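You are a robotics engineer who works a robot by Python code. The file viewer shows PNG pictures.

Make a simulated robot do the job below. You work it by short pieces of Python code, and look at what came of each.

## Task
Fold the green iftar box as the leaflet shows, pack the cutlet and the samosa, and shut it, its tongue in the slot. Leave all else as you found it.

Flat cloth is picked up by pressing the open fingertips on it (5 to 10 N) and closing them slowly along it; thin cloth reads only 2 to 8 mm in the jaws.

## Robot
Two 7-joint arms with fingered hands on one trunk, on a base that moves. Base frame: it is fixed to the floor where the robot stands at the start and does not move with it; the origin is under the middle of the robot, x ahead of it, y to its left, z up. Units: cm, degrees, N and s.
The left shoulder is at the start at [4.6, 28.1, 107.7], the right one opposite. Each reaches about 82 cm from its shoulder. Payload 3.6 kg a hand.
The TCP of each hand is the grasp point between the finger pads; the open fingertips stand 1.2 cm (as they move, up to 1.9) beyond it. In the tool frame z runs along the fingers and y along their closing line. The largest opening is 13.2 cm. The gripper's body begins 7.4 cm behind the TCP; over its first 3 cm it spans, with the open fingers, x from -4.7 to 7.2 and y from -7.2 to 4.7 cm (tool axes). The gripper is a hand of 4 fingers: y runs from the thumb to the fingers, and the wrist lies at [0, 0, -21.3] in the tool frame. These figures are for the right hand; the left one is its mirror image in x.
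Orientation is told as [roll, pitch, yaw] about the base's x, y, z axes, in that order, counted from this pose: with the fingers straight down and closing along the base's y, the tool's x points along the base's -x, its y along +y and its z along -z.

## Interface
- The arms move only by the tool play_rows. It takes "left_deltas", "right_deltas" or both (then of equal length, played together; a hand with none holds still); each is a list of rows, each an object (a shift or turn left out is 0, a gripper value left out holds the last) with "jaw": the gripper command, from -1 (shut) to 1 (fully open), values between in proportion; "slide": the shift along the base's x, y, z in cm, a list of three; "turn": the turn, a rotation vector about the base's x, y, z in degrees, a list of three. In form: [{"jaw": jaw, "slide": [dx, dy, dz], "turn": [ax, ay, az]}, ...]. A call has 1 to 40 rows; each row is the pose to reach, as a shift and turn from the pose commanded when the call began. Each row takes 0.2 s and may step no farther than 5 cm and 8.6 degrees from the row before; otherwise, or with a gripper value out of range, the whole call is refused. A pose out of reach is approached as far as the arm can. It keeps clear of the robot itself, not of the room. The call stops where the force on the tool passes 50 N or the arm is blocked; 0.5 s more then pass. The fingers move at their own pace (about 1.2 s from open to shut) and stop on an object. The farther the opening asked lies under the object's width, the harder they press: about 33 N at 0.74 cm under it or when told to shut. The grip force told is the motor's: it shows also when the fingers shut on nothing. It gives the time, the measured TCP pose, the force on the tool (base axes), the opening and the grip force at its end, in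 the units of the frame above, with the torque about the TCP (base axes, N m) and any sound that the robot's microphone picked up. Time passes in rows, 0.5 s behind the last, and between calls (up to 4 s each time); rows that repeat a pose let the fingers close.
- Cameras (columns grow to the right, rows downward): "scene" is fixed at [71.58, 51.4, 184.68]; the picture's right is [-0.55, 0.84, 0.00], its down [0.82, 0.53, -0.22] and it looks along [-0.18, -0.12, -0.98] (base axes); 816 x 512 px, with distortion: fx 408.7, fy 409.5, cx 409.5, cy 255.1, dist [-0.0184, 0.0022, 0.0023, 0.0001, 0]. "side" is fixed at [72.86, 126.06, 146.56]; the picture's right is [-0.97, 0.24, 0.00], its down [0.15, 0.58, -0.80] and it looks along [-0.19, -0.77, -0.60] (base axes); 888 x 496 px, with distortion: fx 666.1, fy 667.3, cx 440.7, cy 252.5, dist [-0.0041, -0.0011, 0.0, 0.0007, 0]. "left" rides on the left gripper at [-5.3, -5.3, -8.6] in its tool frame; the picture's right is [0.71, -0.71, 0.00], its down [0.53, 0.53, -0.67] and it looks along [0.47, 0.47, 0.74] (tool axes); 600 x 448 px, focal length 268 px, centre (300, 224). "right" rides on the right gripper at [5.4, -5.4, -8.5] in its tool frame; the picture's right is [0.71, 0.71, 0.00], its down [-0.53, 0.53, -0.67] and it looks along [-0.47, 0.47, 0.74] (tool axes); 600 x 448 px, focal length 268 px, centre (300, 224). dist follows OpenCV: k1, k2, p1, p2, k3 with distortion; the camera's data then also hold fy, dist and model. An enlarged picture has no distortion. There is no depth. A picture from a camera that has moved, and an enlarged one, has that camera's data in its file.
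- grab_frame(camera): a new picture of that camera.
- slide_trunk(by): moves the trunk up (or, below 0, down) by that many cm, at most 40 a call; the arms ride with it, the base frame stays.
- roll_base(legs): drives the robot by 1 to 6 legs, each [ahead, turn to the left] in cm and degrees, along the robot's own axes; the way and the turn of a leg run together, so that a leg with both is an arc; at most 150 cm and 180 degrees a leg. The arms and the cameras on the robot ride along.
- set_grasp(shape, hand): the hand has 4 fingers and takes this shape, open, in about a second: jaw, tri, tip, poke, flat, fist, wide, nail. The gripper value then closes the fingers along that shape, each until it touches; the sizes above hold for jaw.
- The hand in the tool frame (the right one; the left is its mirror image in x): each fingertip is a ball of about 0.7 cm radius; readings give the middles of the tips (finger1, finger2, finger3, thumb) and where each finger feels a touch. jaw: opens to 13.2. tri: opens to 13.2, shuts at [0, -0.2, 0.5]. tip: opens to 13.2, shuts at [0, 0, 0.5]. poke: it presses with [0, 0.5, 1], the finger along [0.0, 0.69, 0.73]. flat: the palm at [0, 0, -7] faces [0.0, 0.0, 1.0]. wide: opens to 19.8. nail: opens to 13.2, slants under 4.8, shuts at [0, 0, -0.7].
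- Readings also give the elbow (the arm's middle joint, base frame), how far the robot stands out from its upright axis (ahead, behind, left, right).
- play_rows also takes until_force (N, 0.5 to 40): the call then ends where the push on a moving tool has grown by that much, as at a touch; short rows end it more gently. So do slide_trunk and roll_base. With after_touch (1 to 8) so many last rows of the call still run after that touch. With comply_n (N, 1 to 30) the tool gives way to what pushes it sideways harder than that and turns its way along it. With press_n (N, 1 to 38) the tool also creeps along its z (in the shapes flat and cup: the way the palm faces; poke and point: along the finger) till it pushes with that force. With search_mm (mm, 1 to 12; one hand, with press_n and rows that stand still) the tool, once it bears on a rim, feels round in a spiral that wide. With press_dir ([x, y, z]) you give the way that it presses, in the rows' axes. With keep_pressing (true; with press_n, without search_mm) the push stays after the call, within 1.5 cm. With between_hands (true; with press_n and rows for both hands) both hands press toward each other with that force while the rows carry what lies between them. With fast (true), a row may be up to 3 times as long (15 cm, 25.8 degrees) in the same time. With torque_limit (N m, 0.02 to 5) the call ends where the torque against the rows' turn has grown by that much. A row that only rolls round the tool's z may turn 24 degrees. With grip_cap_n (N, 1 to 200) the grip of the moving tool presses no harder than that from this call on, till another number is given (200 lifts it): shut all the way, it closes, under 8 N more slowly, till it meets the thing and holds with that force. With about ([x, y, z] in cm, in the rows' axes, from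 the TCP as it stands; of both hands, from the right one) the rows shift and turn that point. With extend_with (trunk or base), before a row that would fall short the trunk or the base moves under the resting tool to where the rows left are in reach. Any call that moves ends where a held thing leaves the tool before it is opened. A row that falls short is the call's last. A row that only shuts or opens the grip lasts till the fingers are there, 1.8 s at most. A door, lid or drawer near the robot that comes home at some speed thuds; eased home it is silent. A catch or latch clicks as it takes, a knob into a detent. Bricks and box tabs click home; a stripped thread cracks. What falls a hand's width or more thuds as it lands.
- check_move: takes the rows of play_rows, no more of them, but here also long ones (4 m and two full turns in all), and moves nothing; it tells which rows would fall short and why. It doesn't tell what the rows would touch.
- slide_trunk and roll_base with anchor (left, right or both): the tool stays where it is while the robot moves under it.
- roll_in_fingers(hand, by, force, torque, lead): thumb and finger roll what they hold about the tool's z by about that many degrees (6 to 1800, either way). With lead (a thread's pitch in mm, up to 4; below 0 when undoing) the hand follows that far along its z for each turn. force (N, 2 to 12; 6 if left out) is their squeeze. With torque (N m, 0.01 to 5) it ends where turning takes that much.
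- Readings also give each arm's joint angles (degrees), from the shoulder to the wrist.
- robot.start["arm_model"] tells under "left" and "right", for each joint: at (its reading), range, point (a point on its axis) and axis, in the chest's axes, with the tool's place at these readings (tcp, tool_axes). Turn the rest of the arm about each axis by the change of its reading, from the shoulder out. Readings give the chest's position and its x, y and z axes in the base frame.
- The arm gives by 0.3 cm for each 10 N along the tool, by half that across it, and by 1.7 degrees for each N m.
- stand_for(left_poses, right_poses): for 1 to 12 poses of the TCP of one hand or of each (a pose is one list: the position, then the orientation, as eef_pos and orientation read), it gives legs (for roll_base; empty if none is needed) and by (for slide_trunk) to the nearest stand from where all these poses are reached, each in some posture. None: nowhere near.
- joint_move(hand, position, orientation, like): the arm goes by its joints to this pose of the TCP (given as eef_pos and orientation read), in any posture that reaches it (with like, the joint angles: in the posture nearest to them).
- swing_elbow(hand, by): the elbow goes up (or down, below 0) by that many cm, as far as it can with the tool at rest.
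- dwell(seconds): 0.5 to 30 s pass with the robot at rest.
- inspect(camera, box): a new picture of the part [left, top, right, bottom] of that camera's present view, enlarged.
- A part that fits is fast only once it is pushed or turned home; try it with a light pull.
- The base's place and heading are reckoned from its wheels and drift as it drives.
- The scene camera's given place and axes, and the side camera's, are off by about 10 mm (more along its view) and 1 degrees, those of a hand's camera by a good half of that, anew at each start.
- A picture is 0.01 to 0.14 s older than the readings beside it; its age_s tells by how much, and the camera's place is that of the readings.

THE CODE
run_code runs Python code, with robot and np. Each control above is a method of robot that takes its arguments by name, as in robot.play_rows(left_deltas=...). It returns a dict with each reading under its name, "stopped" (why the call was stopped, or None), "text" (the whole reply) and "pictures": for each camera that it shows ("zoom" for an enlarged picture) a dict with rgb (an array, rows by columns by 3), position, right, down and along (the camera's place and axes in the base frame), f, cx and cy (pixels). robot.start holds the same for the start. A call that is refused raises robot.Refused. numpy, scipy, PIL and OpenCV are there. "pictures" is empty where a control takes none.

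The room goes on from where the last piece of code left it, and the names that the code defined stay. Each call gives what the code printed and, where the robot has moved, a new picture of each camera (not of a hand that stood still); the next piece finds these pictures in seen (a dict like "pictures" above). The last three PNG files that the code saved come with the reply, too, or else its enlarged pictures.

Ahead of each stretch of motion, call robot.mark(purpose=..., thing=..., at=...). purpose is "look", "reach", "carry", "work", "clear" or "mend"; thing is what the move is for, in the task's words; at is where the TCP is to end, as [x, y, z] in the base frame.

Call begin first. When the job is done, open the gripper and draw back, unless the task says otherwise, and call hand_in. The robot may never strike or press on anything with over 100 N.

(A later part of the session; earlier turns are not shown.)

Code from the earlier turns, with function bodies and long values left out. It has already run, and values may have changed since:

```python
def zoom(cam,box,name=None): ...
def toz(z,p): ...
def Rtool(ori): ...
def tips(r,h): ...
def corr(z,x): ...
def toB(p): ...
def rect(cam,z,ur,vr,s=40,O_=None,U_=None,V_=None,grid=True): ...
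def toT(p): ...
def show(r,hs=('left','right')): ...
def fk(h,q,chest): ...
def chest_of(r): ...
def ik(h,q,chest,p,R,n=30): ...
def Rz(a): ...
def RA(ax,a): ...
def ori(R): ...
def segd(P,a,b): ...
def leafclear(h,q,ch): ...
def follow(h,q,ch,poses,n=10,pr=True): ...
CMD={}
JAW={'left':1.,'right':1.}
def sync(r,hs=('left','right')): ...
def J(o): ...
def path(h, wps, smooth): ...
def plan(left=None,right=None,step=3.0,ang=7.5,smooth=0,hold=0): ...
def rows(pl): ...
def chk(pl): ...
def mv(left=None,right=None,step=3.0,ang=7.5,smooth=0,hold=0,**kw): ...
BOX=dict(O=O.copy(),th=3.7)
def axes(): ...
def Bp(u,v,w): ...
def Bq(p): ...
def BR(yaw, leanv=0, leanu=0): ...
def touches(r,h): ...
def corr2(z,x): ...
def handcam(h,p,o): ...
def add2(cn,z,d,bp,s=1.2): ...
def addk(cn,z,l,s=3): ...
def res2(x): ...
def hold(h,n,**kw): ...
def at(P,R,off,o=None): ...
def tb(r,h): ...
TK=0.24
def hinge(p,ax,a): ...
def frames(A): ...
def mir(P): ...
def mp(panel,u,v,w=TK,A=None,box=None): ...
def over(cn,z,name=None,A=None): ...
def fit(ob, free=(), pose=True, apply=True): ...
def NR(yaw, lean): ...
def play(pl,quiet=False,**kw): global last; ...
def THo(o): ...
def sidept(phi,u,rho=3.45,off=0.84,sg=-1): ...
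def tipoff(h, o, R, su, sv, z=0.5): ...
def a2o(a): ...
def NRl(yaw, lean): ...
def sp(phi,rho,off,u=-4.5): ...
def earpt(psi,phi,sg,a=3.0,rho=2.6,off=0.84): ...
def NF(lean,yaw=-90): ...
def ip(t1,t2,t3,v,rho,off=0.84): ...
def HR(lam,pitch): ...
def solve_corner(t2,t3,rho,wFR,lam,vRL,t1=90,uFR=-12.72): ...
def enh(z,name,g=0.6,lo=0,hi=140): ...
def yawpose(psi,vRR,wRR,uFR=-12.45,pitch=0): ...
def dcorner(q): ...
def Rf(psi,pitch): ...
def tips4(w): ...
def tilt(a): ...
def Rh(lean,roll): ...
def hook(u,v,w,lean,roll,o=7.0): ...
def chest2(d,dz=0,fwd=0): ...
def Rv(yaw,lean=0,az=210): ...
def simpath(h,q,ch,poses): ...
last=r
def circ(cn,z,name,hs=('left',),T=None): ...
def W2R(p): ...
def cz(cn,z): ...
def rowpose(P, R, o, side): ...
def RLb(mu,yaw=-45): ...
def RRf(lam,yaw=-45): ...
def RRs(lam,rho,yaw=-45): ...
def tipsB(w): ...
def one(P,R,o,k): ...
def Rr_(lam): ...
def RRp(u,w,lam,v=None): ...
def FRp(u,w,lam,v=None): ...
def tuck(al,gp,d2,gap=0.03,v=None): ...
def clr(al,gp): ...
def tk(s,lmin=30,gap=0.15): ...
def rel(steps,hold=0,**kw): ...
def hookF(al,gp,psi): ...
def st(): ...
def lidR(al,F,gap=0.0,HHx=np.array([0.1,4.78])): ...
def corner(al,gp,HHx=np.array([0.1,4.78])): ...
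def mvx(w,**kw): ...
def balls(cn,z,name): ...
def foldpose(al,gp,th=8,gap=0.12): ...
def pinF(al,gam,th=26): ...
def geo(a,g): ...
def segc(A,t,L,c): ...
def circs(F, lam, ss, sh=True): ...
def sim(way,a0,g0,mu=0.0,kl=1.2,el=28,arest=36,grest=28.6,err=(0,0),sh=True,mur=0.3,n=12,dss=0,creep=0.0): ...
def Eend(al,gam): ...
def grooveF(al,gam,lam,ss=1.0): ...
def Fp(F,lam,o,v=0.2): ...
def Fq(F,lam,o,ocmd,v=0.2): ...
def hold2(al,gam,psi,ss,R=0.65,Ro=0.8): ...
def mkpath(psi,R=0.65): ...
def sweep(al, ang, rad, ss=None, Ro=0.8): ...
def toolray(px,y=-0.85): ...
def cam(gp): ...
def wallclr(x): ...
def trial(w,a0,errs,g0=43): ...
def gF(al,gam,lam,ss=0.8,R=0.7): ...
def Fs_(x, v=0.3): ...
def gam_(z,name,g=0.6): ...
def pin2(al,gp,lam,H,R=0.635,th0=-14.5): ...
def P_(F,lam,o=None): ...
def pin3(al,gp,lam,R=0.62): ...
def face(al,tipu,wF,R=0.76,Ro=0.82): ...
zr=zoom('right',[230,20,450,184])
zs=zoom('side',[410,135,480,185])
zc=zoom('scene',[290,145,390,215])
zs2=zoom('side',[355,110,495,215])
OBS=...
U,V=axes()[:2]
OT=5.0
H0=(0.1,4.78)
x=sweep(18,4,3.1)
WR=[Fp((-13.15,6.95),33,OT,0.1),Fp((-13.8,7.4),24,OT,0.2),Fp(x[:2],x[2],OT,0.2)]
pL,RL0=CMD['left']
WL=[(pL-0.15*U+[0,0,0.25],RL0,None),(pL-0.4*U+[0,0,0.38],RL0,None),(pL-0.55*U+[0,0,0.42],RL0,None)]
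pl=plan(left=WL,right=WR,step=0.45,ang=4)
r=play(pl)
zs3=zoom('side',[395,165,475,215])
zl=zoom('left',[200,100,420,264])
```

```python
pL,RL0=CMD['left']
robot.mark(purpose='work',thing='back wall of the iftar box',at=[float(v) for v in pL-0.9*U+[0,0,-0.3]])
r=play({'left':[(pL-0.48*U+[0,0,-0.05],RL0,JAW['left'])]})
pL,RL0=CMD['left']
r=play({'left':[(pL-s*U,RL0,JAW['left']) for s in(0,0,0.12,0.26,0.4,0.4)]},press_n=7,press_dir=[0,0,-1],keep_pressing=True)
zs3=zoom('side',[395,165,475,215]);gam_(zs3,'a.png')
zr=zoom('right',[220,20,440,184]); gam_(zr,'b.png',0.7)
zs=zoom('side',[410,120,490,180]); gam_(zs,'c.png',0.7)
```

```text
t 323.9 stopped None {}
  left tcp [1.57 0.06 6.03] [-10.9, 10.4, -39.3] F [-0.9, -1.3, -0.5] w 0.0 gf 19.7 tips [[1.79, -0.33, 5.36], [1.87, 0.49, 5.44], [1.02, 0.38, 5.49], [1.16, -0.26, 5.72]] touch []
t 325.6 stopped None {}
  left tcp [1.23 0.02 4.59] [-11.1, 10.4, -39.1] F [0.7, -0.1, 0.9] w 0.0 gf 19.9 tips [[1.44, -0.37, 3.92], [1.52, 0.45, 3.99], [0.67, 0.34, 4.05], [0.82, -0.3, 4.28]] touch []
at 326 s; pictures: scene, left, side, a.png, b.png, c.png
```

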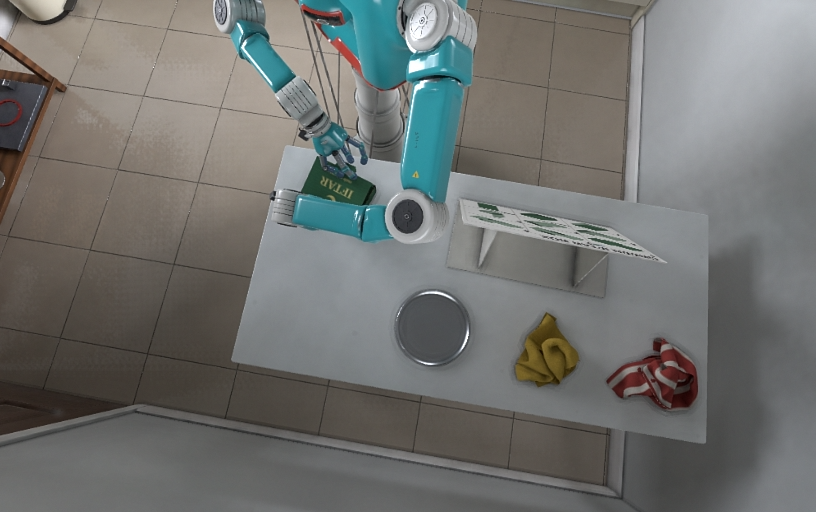

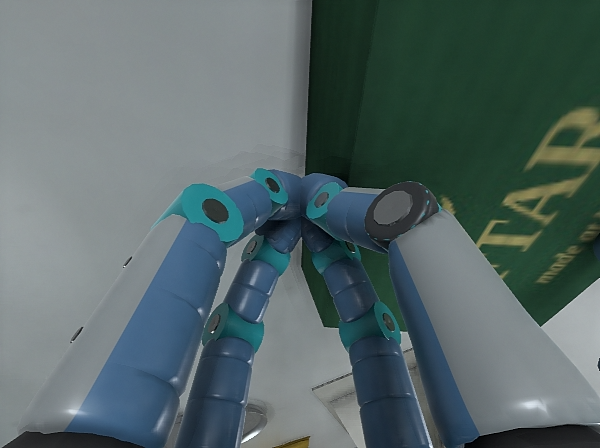

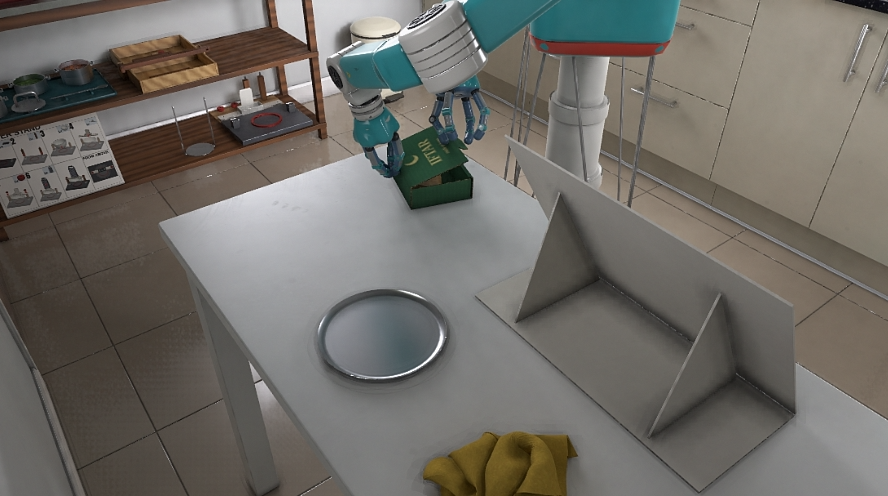

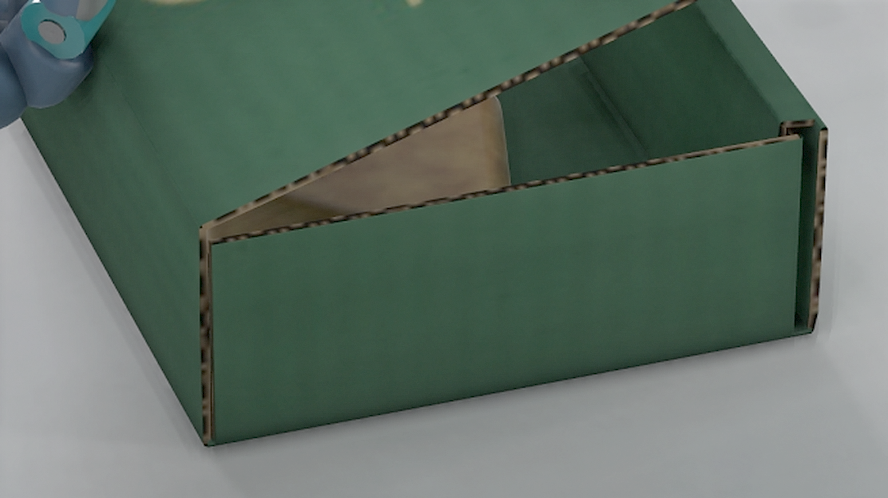

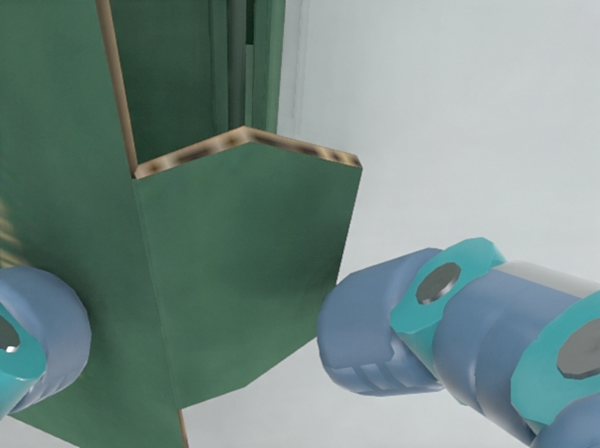

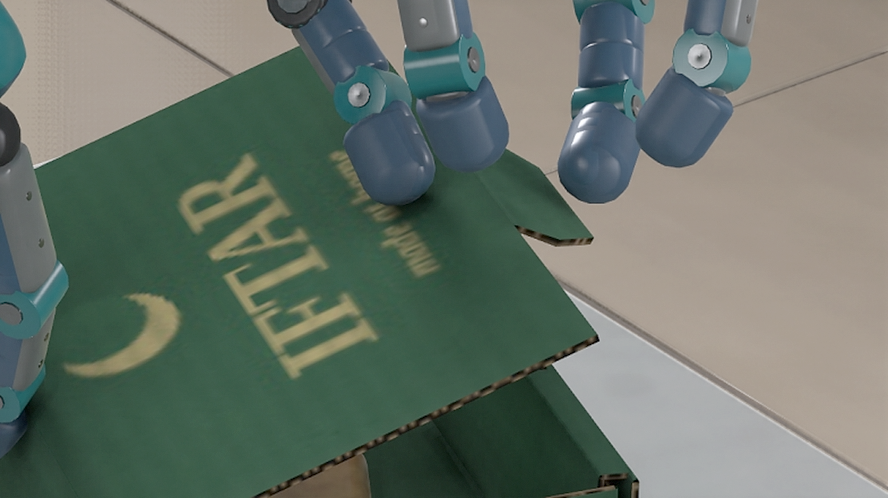

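```python
g=robot.grab_frame(camera='left');print({k:g[k] for k in g if k.startswith('left_') or k=='clock'})
zl=g['pictures']['left'];print('left cam',zl['position'],seen['left']['position'])
zc=zoom('scene',[290,145,390,215]);gam_(zc,'a.png',0.7)
zs2=zoom('side',[355,110,495,215]);gam_(zs2,'b.png',0.7)
zr4=zoom('right',[220,0,400,134]);gam_(zr4,'c.png',0.6)
```

```text
{}
left cam [58.39  9.   90.94] [58.39  9.   90.94]
at 326 s; pictures: a.png, b.png, c.png
```

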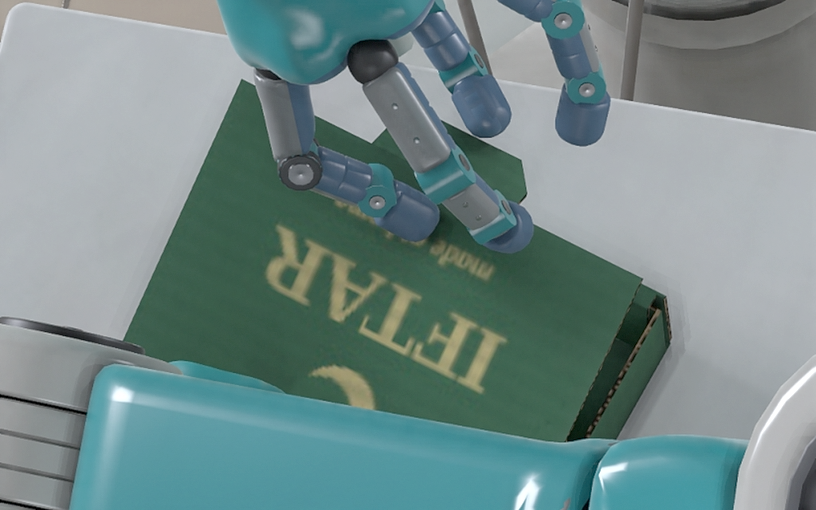

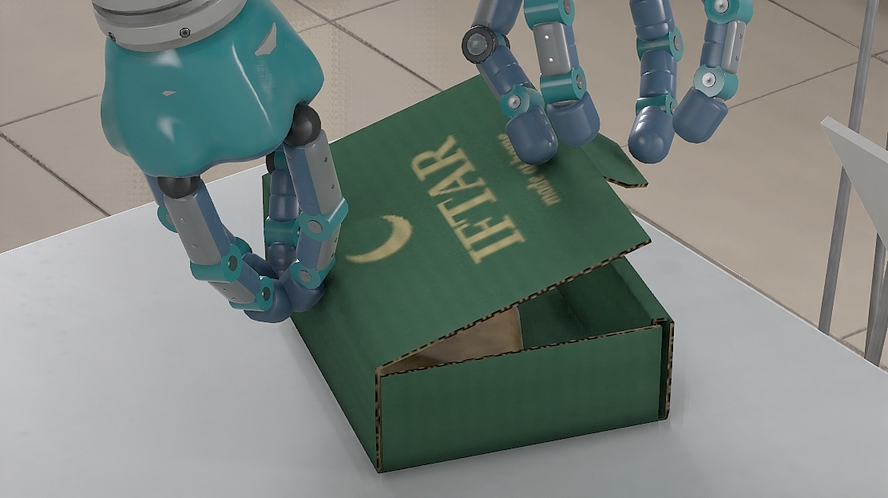

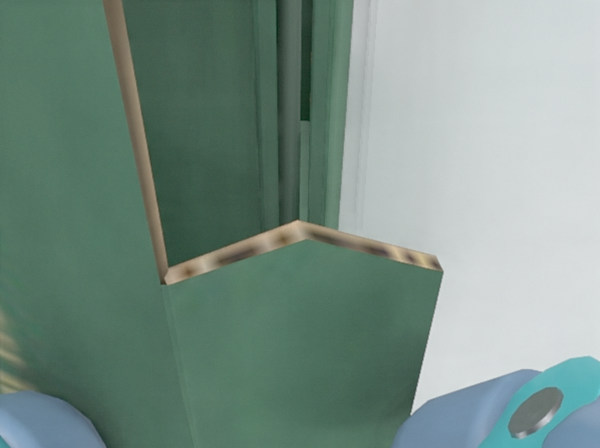

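```python
OBS=[('side',zs3,{('sL',-0.04,12.49,0):(212,242),('sL',-11.46,12.49,0):(802,138),('f',-16.24,8.2,TK/2):(824,130),('f',-11.85,8.2,TK/2):(814,329),('b',4.73,8.1,TK/2):(203,229),('b',0.1,8.1,TK/2):(207,443)}),
 ('right',zr,{('g',16.33,-2.81,TK/2):(136,172),('g',17.52,-2.81,TK/2):(246,133),('g',18.91,-1.81,TK/2):(360,161),('g',17.52,2.81,0):(245,386),('g',16.33,2.81,0):(178,409)}),
 ('scene',zc,{('f',-16.24,8.2,0):(667,295),('l',16.33,-8.1,0):(242,80),('l',16.33,8.1,0):(643,278),('g',18.91,1.81,0):(522,160)}),
 ('side',zs,{('l',16.33,8.1,TK/2):(598,340),('g',18.91,1.81,TK/2):(592,241),('g',16.33,2.81,TK/2):(517,229),('g',17.52,2.81,TK/2):(556,243)})]
Bold=dict(BOX);fit(OBS,free=('b','l','g','f','sL'));U,V=axes()[:2]
H0=tuple(Bq(mp('l',4.73,0,TK/2))[[0,2]]);print('H0',np.round(H0,2));st()
print('slot',Bq(mp('st',-16.39,0,0)).round(2),Bq(mp('st',-16.76,0,0)).round(2),'tips',Bq(tips(last,'right')).round(2).tolist(),'cmd',tipsB((*CMD['right'],OT)).round(2).tolist())
RLn=Rtool(last['left_orientation']);pl_=np.array(zl['position'])-RLn@[-5.3,-5.3,-8.6]
print('left tcp now',Bq(pl_).round(2),'at call end',Bq(last['left_eef_pos']).round(2),Bq(tips(last,'left')).round(2).tolist())
over('right',zr4,'a.png');over('right',zr,'b.png');
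zl2=zoom('left',[200,100,420,264]);over('left',zl2,'c.png');
```

```text
pose [53.48 16.2 ] 5.2 {'b': 90.2, 'l': 72.2, 'g': 45.8, 'f': 88.9, 'sL': 88.3} res [ 0.    0.02  0.01 -0.03  0.    0.03 -0.02  0.07 -0.01  0.01  0.02  0.02
  0.08  0.04  0.04  0.07 -0.05  0.07 -0.   -0.02  0.09 -0.03 -0.06 -0.03
 -0.08  0.   -0.1  -0.   -0.07 -0.    0.02 -0.   -0.01  0.04 -0.06  0.03
  0.03  0.05]
H0 [0.08 4.78]
al 17.5 gp 28.2 gam 45.8 T [-10.98  -0.     8.27] tip [-13.25  -0.     7.05] F [-13.57   0.22   8.17] along -0.25 norm 1.01 psi -14.0
slot [-11.78   0.     4.66] [-11.41  -0.     4.7 ] tips [[-13.57, 0.22, 8.17], [-13.9, 3.84, 10.82], [-9.44, 3.75, 11.38], [-9.12, 0.22, 8.75]] cmd [[-13.61, 0.35, 8.15], [-13.9, 3.98, 10.76], [-9.46, 3.89, 11.38], [-9.17, 0.26, 8.77]]
left tcp now [ 1.76 -0.25  4.62] at call end [ 1.63 -0.14  4.59] [[1.84, -0.53, 3.92], [1.93, 0.28, 3.99], [1.09, 0.19, 4.05], [1.22, -0.45, 4.28]]
at 326 s; pictures: a.png, b.png, c.png
```

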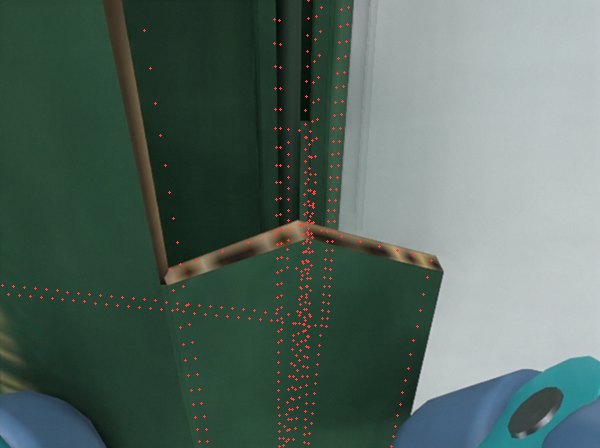

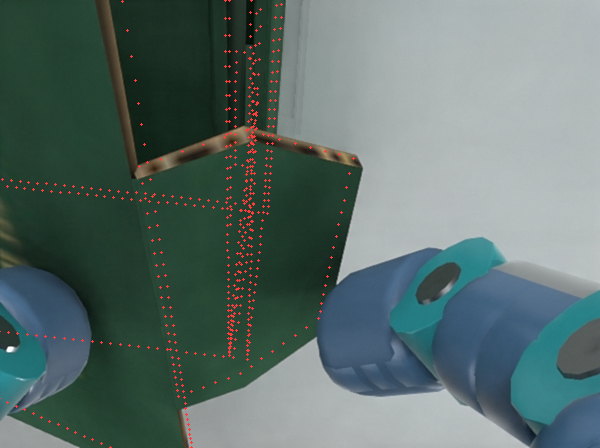

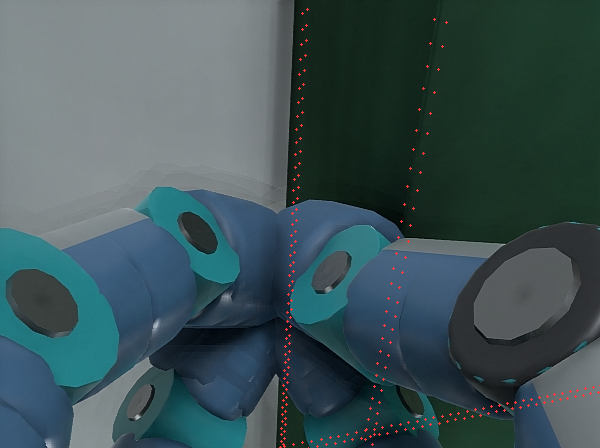

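```python
def both(WR,step,ang,dl=(0,0,0),**kw):
    plr=plan(right=WR,step=step,ang=ang)['right'];pL,RL0=CMD['left']
    r=play({'left':[(pL+np.array(dl)*(i+1)/len(plr),RL0,JAW['left']) for i in range(len(plr))],'right':plr},**kw)
    if r['stopped'] is None: CMD['right']=plr[-1][:2]
    return r
p,R=CMD['right'];CMD['right']=(p+0.02*U,R)
xs=[sweep(17.5,an,rad,Ro=0.95) for an,rad in[(7,2.88),(14,2.9),(22,2.9),(30,2.9),(37,2.9)]];print(np.round(xs,2).tolist())
WR=[Fp(x[:2],x[2],OT,0.3) for x in xs]
robot.mark(purpose='work',thing='tongue of the iftar box',at=[float(v) for v in WR[-1][0]])
r=both(WR,0.22,3,dl=-0.03*U+[0,0,0.03])
print('cmd',tipsB((*CMD['right'],OT)).round(2).tolist())
zr=zoom('right',[220,20,440,184]); gam_(zr,'a.png',0.7)
zs=zoom('side',[410,125,490,185]); gam_(zs,'b.png',0.7)
zs3=zoom('side',[395,165,475,215]);gam_(zs3,'c.png')
```

```text
[[-13.84, 7.92, 11.08, 4.48], [-13.8, 7.57, 15.86, 4.48], [-13.67, 7.18, 21.06, 4.48], [-13.49, 6.82, 26.04, 4.48], [-13.3, 6.52, 30.11, 4.48]]
t 327.9 stopped None {}
  left tcp [ 1.69 -0.02  4.61] [-11.0, 10.4, -39.1] F [0.5, 0.3, 0.6] w 0.0 gf 19.7 tips [[1.9, -0.42, 3.94], [2.0, 0.4, 4.02], [1.15, 0.3, 4.07], [1.28, -0.34, 4.3]] touch []
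  right tcp [-12.37   1.68   9.2 ] [0.4, -45.7, 60.1] F [-0.7, -0.7, 0.5] w 4.98 gf 0.0 tips [[-13.4, 0.17, 6.58], [-14.79, 3.76, 8.89], [-10.89, 3.77, 11.11], [-9.5, 0.27, 8.82]] touch [[-12.98, 0.14, 6.8], None, None, [-9.3, 0.28, 8.03]]
cmd [[-13.3, 0.3, 6.52], [-14.62, 3.93, 8.8], [-10.74, 3.93, 11.05], [-9.42, 0.3, 8.77]]
at 328 s; pictures: scene, right, side, a.png, b.png, c.png
```

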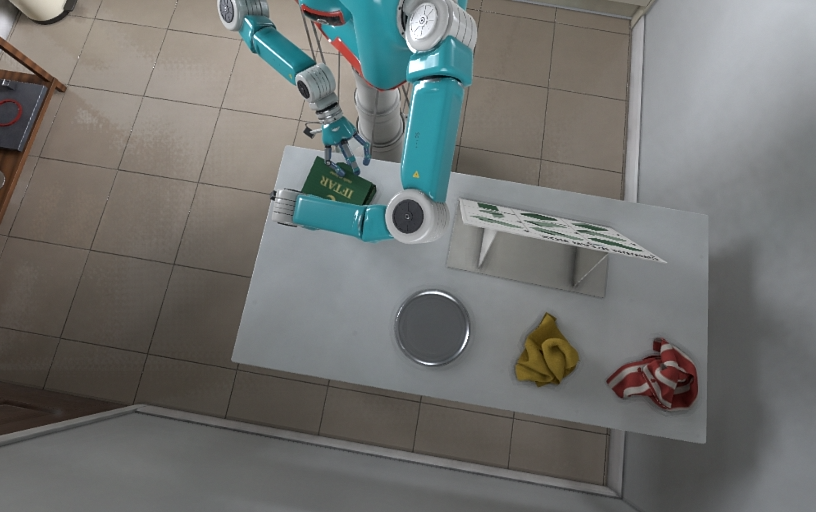

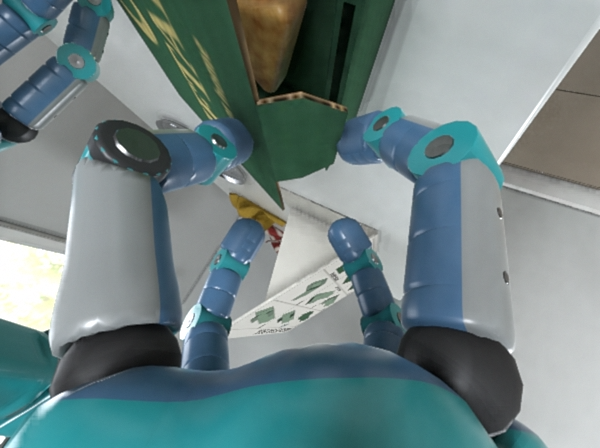

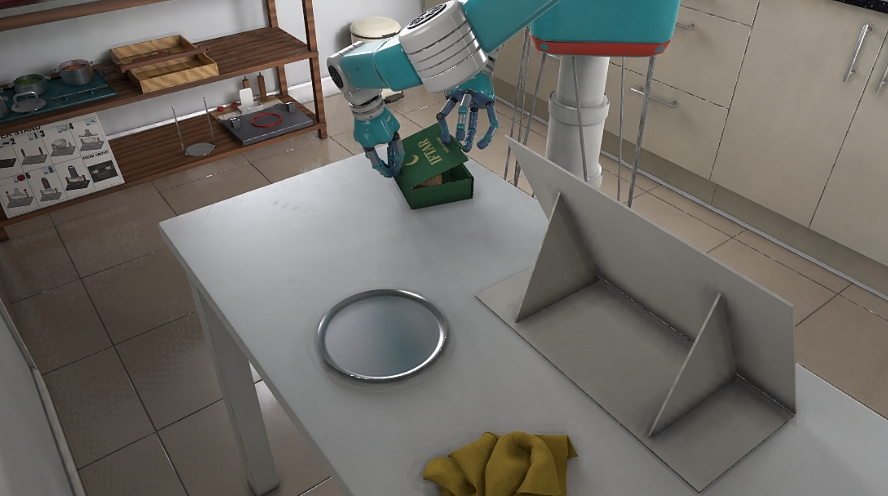

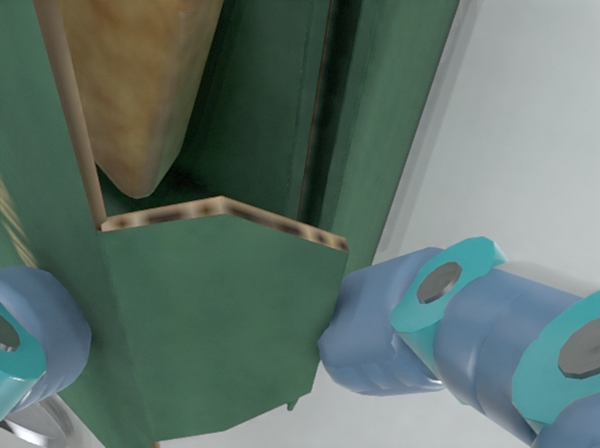

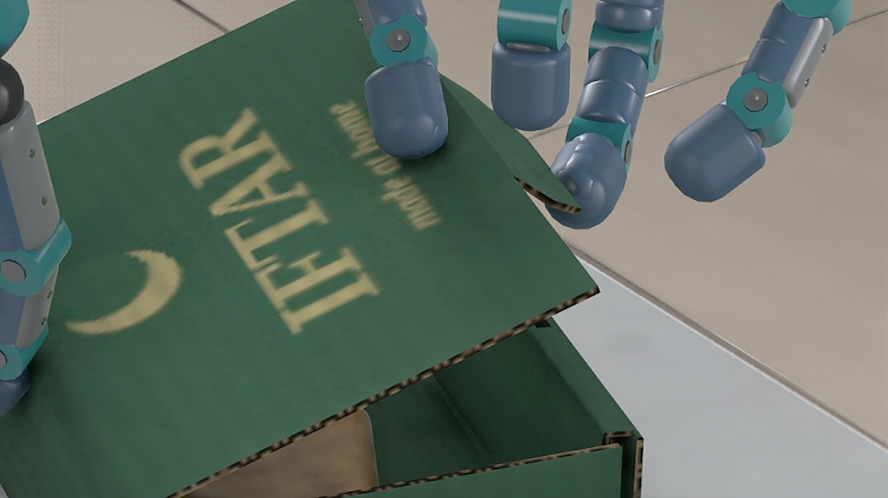

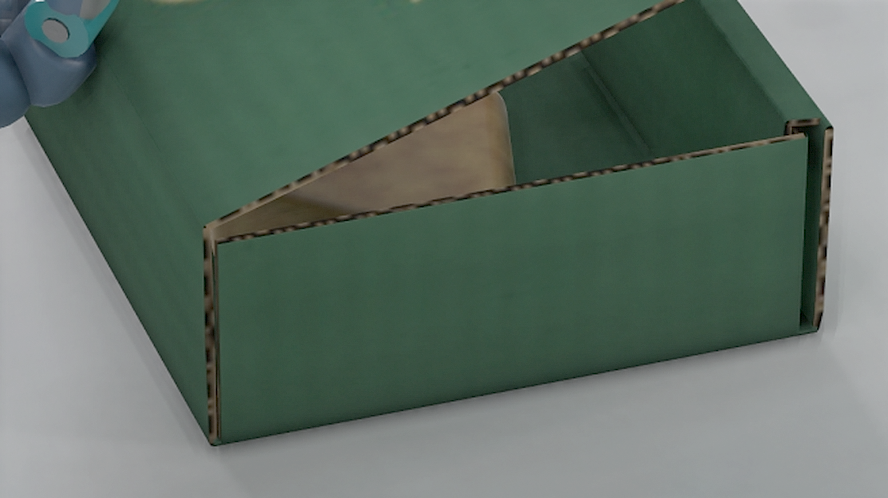

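```python
OBS=[('side',zs3,{('sL',-0.04,12.49,0):(218,241),('sL',-11.46,12.49,0):(807,136),('f',-16.24,8.2,TK/2):(829,128),('f',-11.85,8.2,TK/2):(819,327),('b',4.73,8.1,TK/2):(207,229),('b',0.1,8.1,TK/2):(213,442)}),
 ('right',zr,{('g',16.33,-2.81,TK/2):(103,225),('g',17.52,-2.81,TK/2):(222,204),('g',18.91,-1.81,TK/2):(347,245),('g',17.52,2.81,0):(226,431),('g',18.91,1.81,0):(310,393)}),
 ('side',zs,{('l',16.33,8.1,TK/2):(598,290),('g',18.91,1.81,TK/2):(580,211),('g',16.33,2.81,TK/2):(517,180),('g',17.52,2.81,TK/2):(551,206)})]
Bold=dict(BOX);fit(OBS,free=('b','l','g'));U,V=axes()[:2]
H0=tuple(Bq(mp('l',4.73,0,TK/2))[[0,2]]);print('H0',np.round(H0,2));st()
Tt=Bq(mp('g',16.33,0,TK/2))[[0,2]];Fr=Bq(tips(last,'right'))[0][[0,2]];Fc=tipsB((*CMD['right'],OT))[0][[0,2]]
print('rad read',np.linalg.norm(Fr-Tt).round(2),'cmd',np.linalg.norm(Fc-Tt).round(2),Fr.round(2),Fc.round(2))
balls('right',zr,'a.png');balls('side',zs,'b.png')
zq=zoom('right',[300,95,400,170]);gam_(zq,'c.png',0.7)
```

```text
pose [53.4  16.16] 5.51 {'b': 90.0, 'l': 71.7, 'g': 58.1} res [ 0.01  0.   -0.   -0.06 -0.01 -0.01 -0.03  0.03  0.01 -0.03  0.02 -0.
  0.03 -0.01  0.03  0.02 -0.02  0.02 -0.03 -0.01 -0.01  0.    0.05  0.
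 -0.03  0.02 -0.06  0.02  0.01 -0.03]
H0 [0.1  4.78]
al 18.3 gp 39.8 gam 58.1 T [-10.92   0.     8.42] tip [-12.9    0.     6.77] F [-13.31   0.28   6.58] along 0.44 norm 0.01 psi 89.0
rad read 3.02 cmd 2.98 [-13.31   6.58] [-13.21   6.52]
at 328 s; pictures: a.png, b.png, c.png
```

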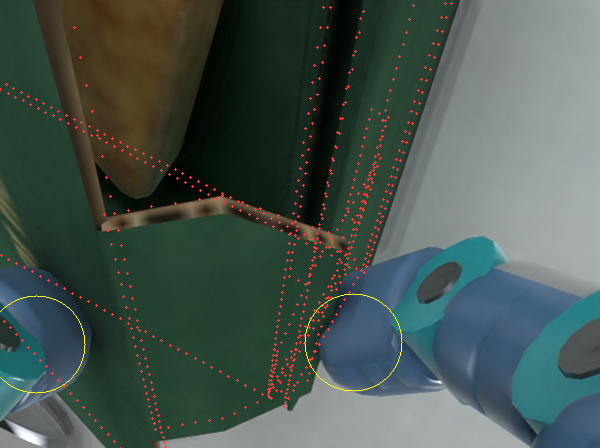

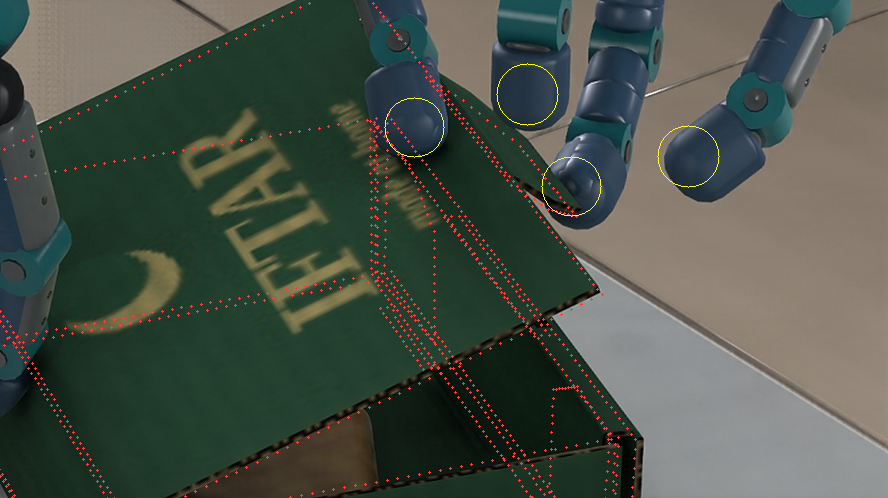

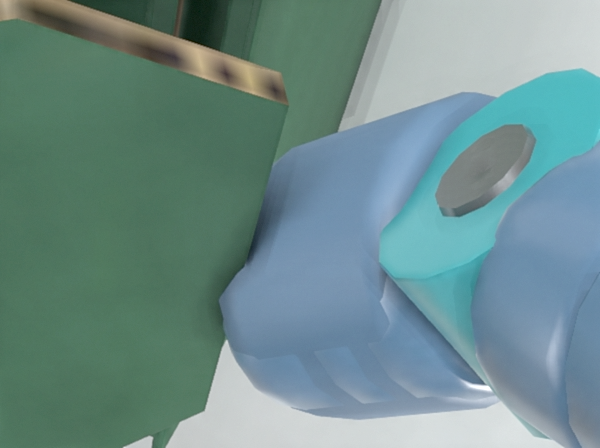

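```python
xs=[sweep(18.3,an,rad,Ro=0.83) for an,rad in[(39.7,2.98),(30,2.98),(20,2.93),(15,2.8),(17,2.71),(26,2.71),(35,2.71),(44,2.71)]];print(np.round(xs,2).tolist())
WR=[Fp(x[:2],x[2],OT,0.35) for x in xs[1:]]
robot.mark(purpose='mend',thing='tongue of the iftar box',at=[float(v) for v in WR[-1][0]])
pl1=plan(right=WR[:3],step=0.3,ang=4);c0=CMD['right'];CMD['right']=WR[2][:2];pl2=plan(right=WR[3:],step=0.2,ang=2.6);CMD['right']=c0
pl={'right':pl1['right']+pl2['right']};r=play(pl)
if r['stopped'] is None: CMD['right']=pl['right'][-1][:2]
print('cmd',tipsB((*CMD['right'],OT)).round(2).tolist(),r['left_wrist_force'])
zr=zoom('right',[220,20,440,184]); gam_(zr,'a.png',0.7)
zs=zoom('side',[410,125,490,185]); gam_(zs,'b.png',0.7)
zs3=zoom('side',[395,165,475,215]);gam_(zs3,'c.png')
```

```text
[[-13.21, 6.52, 30.19, 4.48], [-13.5, 6.93, 24.66, 4.48], [-13.67, 7.42, 17.87, 4.48], [-13.62, 7.7, 13.57, 4.48], [-13.51, 7.63, 14.01, 4.48], [-13.35, 7.23, 19.1, 4.48], [-13.13, 6.87, 23.75, 4.48], [-12.86, 6.54, 27.78, 4.48]]
t 330.4 stopped None {}
  right tcp [-11.93   1.88   9.23] [3.3, -43.9, 58.3] F [-0.7, -0.5, 0.1] w 4.88 gf 0.0 tips [[-13.08, 0.36, 6.67], [-14.36, 3.97, 9.03], [-10.35, 3.98, 11.06], [-9.1, 0.43, 8.7]] touch [[-12.52, 0.3, 6.26], None, None, None]
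cmd [[-12.86, 0.35, 6.54], [-14.09, 3.98, 8.87], [-10.13, 3.98, 10.96], [-8.9, 0.35, 8.63]] [0.3, 0.0, 0.7]
at 330 s; pictures: scene, right, side, a.png, b.png, c.png
```

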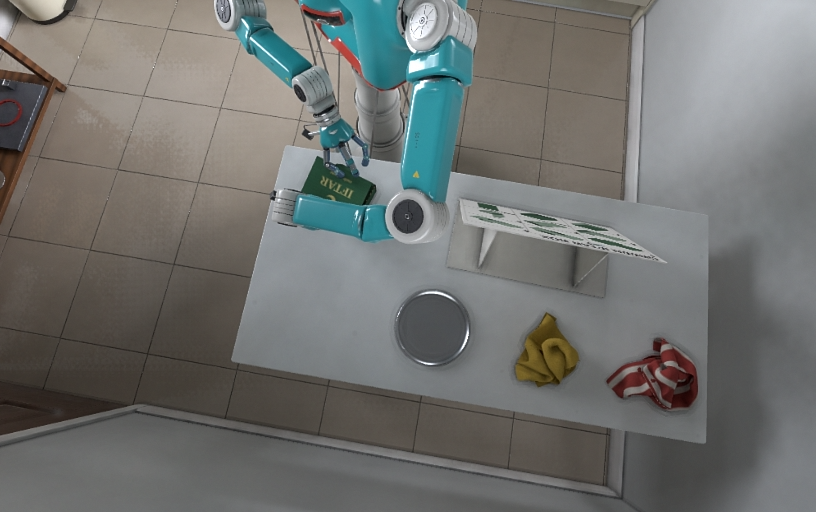

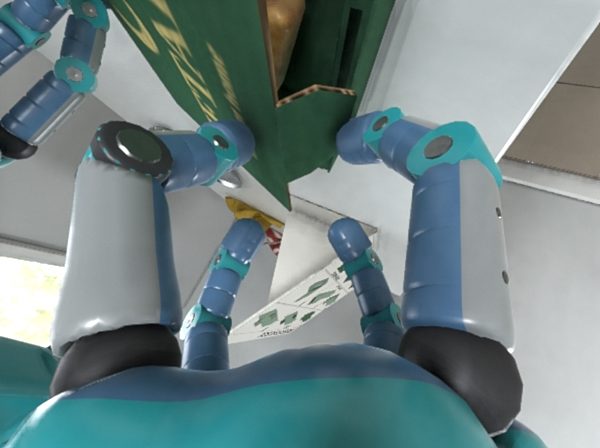

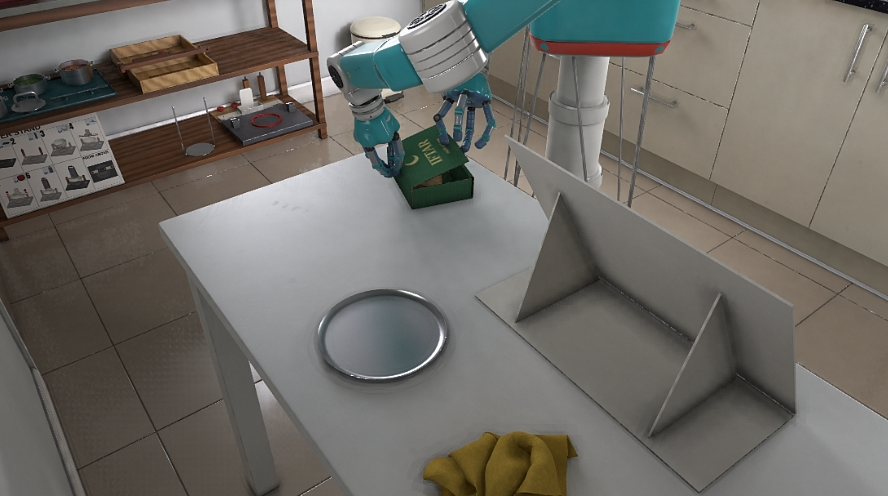

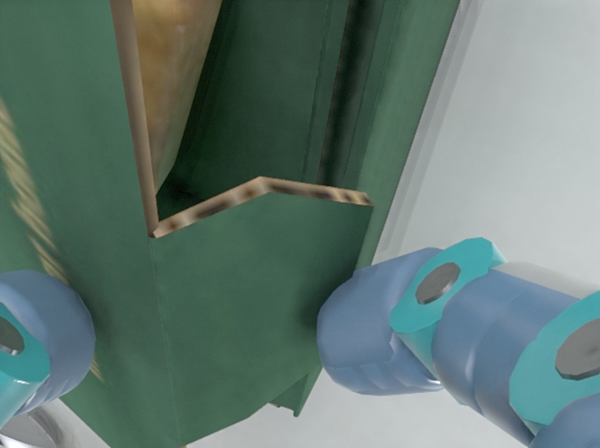

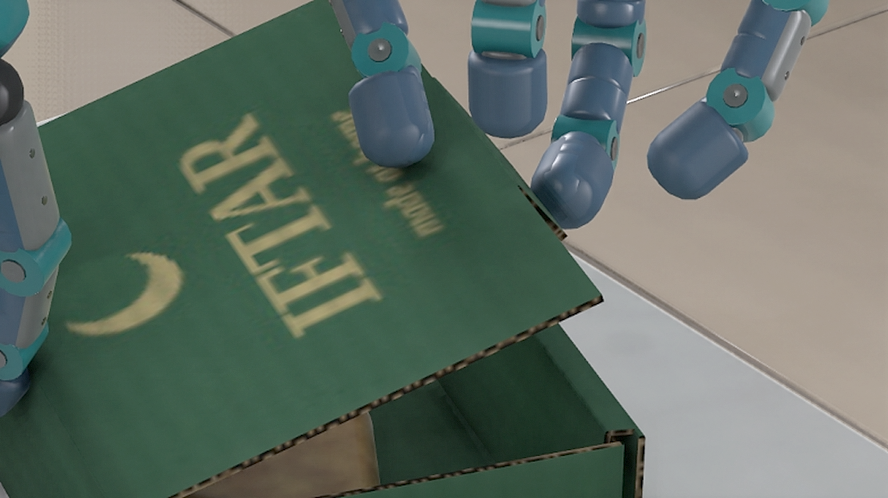

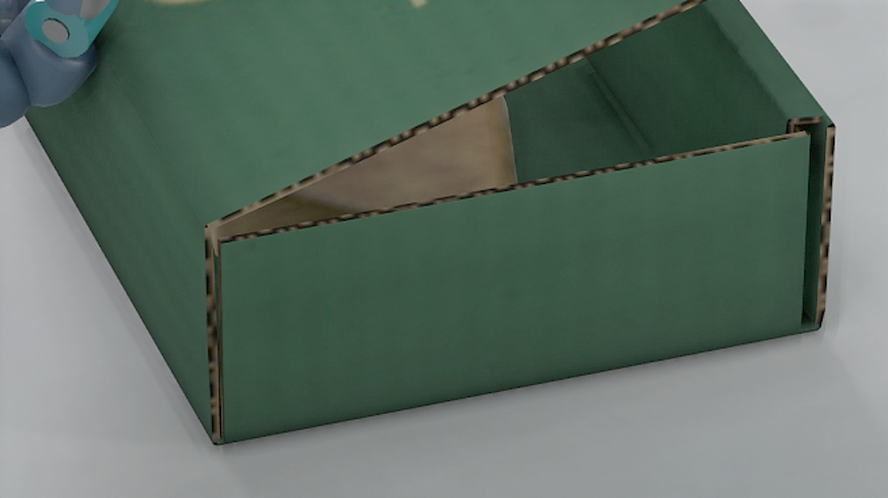

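```python
OBS=[('side',zs3,{('sL',-0.04,12.49,0):(221,240),('sL',-11.46,12.49,0):(809,135),('f',-16.24,8.2,TK/2):(831,127),('f',-11.85,8.2,TK/2):(821,325),('b',4.73,8.1,TK/2):(209,228),('b',0.1,8.1,TK/2):(216,441)}),
 ('right',zr,{('g',16.33,-2.81,TK/2):(155,234),('g',17.52,-2.81,TK/2):(262,184),('g',18.91,-1.81,TK/2):(372,200),('g',17.52,2.81,0):(240,421)}),
 ('side',zs,{('l',16.33,8.1,TK/2):(602,298),('g',18.91,1.81,TK/2):(565,237),('g',16.33,2.81,TK/2):(520,187)})]
Bold=dict(BOX);fit(OBS,free=('b','l','g'));U,V=axes()[:2]
H0=tuple(Bq(mp('l',4.73,0,TK/2))[[0,2]]);print('H0',np.round(H0,2));st()
Tt=Bq(mp('g',16.33,0,TK/2))[[0,2]];Fr=Bq(tips(last,'right'))[0][[0,2]];Fc=tipsB((*CMD['right'],OT))[0][[0,2]]
print('rad read',np.linalg.norm(Fr-Tt).round(2),'cmd',np.linalg.norm(Fc-Tt).round(2),Fr.round(2),Fc.round(2),'slot',Bq(mp('st',-16.575,0,0)).round(2))
balls('right',zr,'a.png');balls('side',zs,'b.png')
```

```text
pose [53.37 16.12] 5.77 {'b': 89.6, 'l': 73.4, 'g': 69.8} res [ 0.01 -0.01 -0.01 -0.1  -0.01 -0.04 -0.03  0.02 -0.   -0.03  0.02 -0.01
 -0.01  0.    0.02  0.04 -0.05  0.05  0.14  0.    0.03 -0.   -0.04  0.03
 -0.07  0.04]
H0 [0.13 4.78]
al 17.0 gp 52.8 gam 69.8 T [-10.97   0.     8.17] tip [-12.53   0.     6.11] F [-13.05   0.44   6.67] along -0.13 norm 0.63 psi -12.0
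rad read 2.56 cmd 2.48 [-13.05   6.67] [-12.83   6.54] slot [-11.6   -0.     4.68]
at 330 s; pictures: a.png, b.png
```

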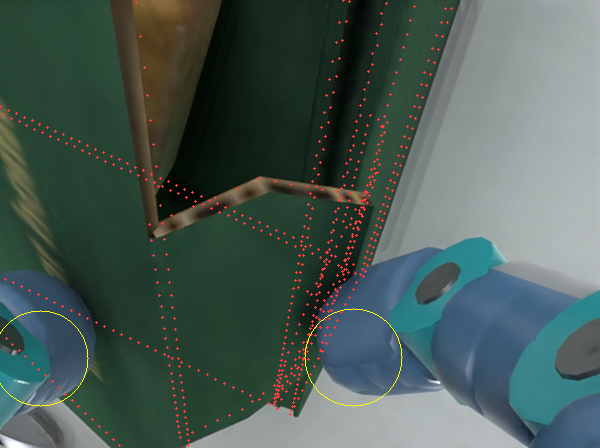

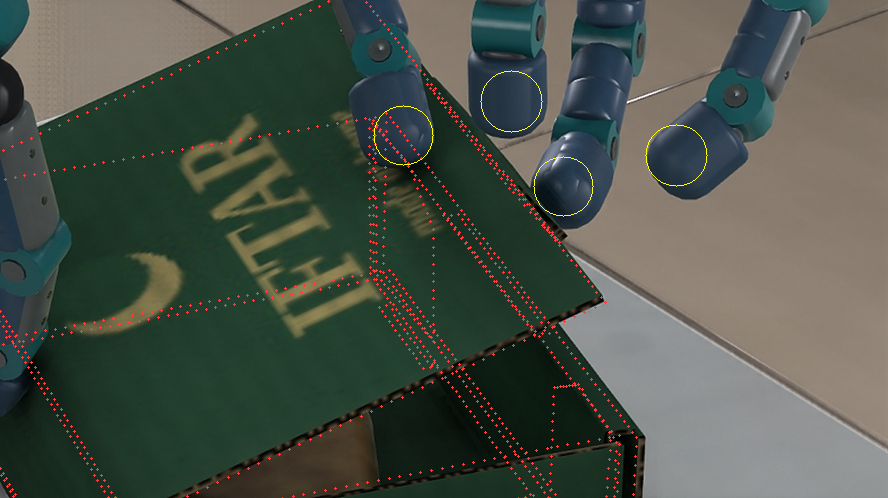

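```python
Hx=np.array(H0);SSx=4.42
def fc(al,gp,d2,R=0.78,Ro=0.88):
    a=np.radians(al);g=np.radians(gp);T=Hx+11.6*np.array([-np.cos(a),np.sin(a)]);t=np.array([-np.cos(g),-np.sin(g)]);n=np.array([-np.sin(g),np.cos(g)])
    F=T+d2*t+R*n;m=np.array([np.sin(a),np.cos(a)]);e=np.array([np.cos(a),-np.sin(a)]);dn=Ro-(F-T)@m;Rr=F+dn*m+np.sqrt(SSx**2-dn**2)*e
    return F,float(np.degrees(np.arctan2(*(Rr-F)[::-1]))),(T+2.6*t).round(2)
def relpath(base,pts):
    # base: (F,lam) where the hand stands now; pts: list of (F,lam)
    p0,R0=CMD['right'];off=np.array([3.13,0,0.5]);N=p0+R0@off;out=[]
    for F,l in pts:
        R=RA(-V,l-base[1])@R0;out.append((N+(F[0]-base[0][0])*U+np.array([0,0,F[1]-base[0][1]])-R@off,R,None))
    return out
BASE=(fc(17,52.8,2.5)[0],27.8);print(BASE,fc(17,52.8,2.5)[1])
P=[fc(16.8,62,2.43,Ro=1.02),fc(16.3,71,2.35,Ro=0.97),fc(15.4,77.5,2.25,Ro=0.9),fc(14.0,80,2.05)]
print([(F.round(2).tolist(),round(l,1),tp.tolist()) for F,l,tp in P])
WR=relpath(BASE,[x[:2] for x in P])
robot.mark(purpose='work',thing='tongue of the iftar box',at=[float(v) for v in WR[-1][0]])
r=mvx(WR,step=0.2,ang=2.2);BASE=P[-1][:2]
print(r['left_wrist_force'])
zr=zoom('right',[240,20,440,170]); gam_(zr,'a.png',0.6)
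zs=zoom('side',[420,135,490,185]); gam_(zs,'b.png',0.6)
zs3=zoom('side',[395,165,475,215]);gam_(zs3,'c.png')
```

```text
(array([-13.09636729,   6.65167993]), 27.8) 24.988535276285656
[([-12.8, 6.35], 30.6, [-12.2, 5.84]), ([-12.51, 6.07], 31.6, [-11.85, 5.58]), ([-12.3, 5.83], 30.7, [-11.62, 5.32]), ([-12.25, 5.7], 28.4, [-11.58, 5.03])]
t 332.3 stopped None {}
  right tcp [-11.11   1.89   8.16] [2.6, -44.5, 58.7] F [-0.4, -0.1, 0.4] w 4.97 gf 0.1 tips [[-12.36, 0.34, 5.53], [-13.53, 3.99, 7.94], [-9.55, 3.98, 10.02], [-8.36, 0.24, 7.73]] touch [[-11.7, 0.53, 5.24], None, None, [-7.99, 0.49, 6.82]]
[1.2, 1.1, 0.8]
at 332 s; pictures: scene, right, side, a.png, b.png, c.png
```

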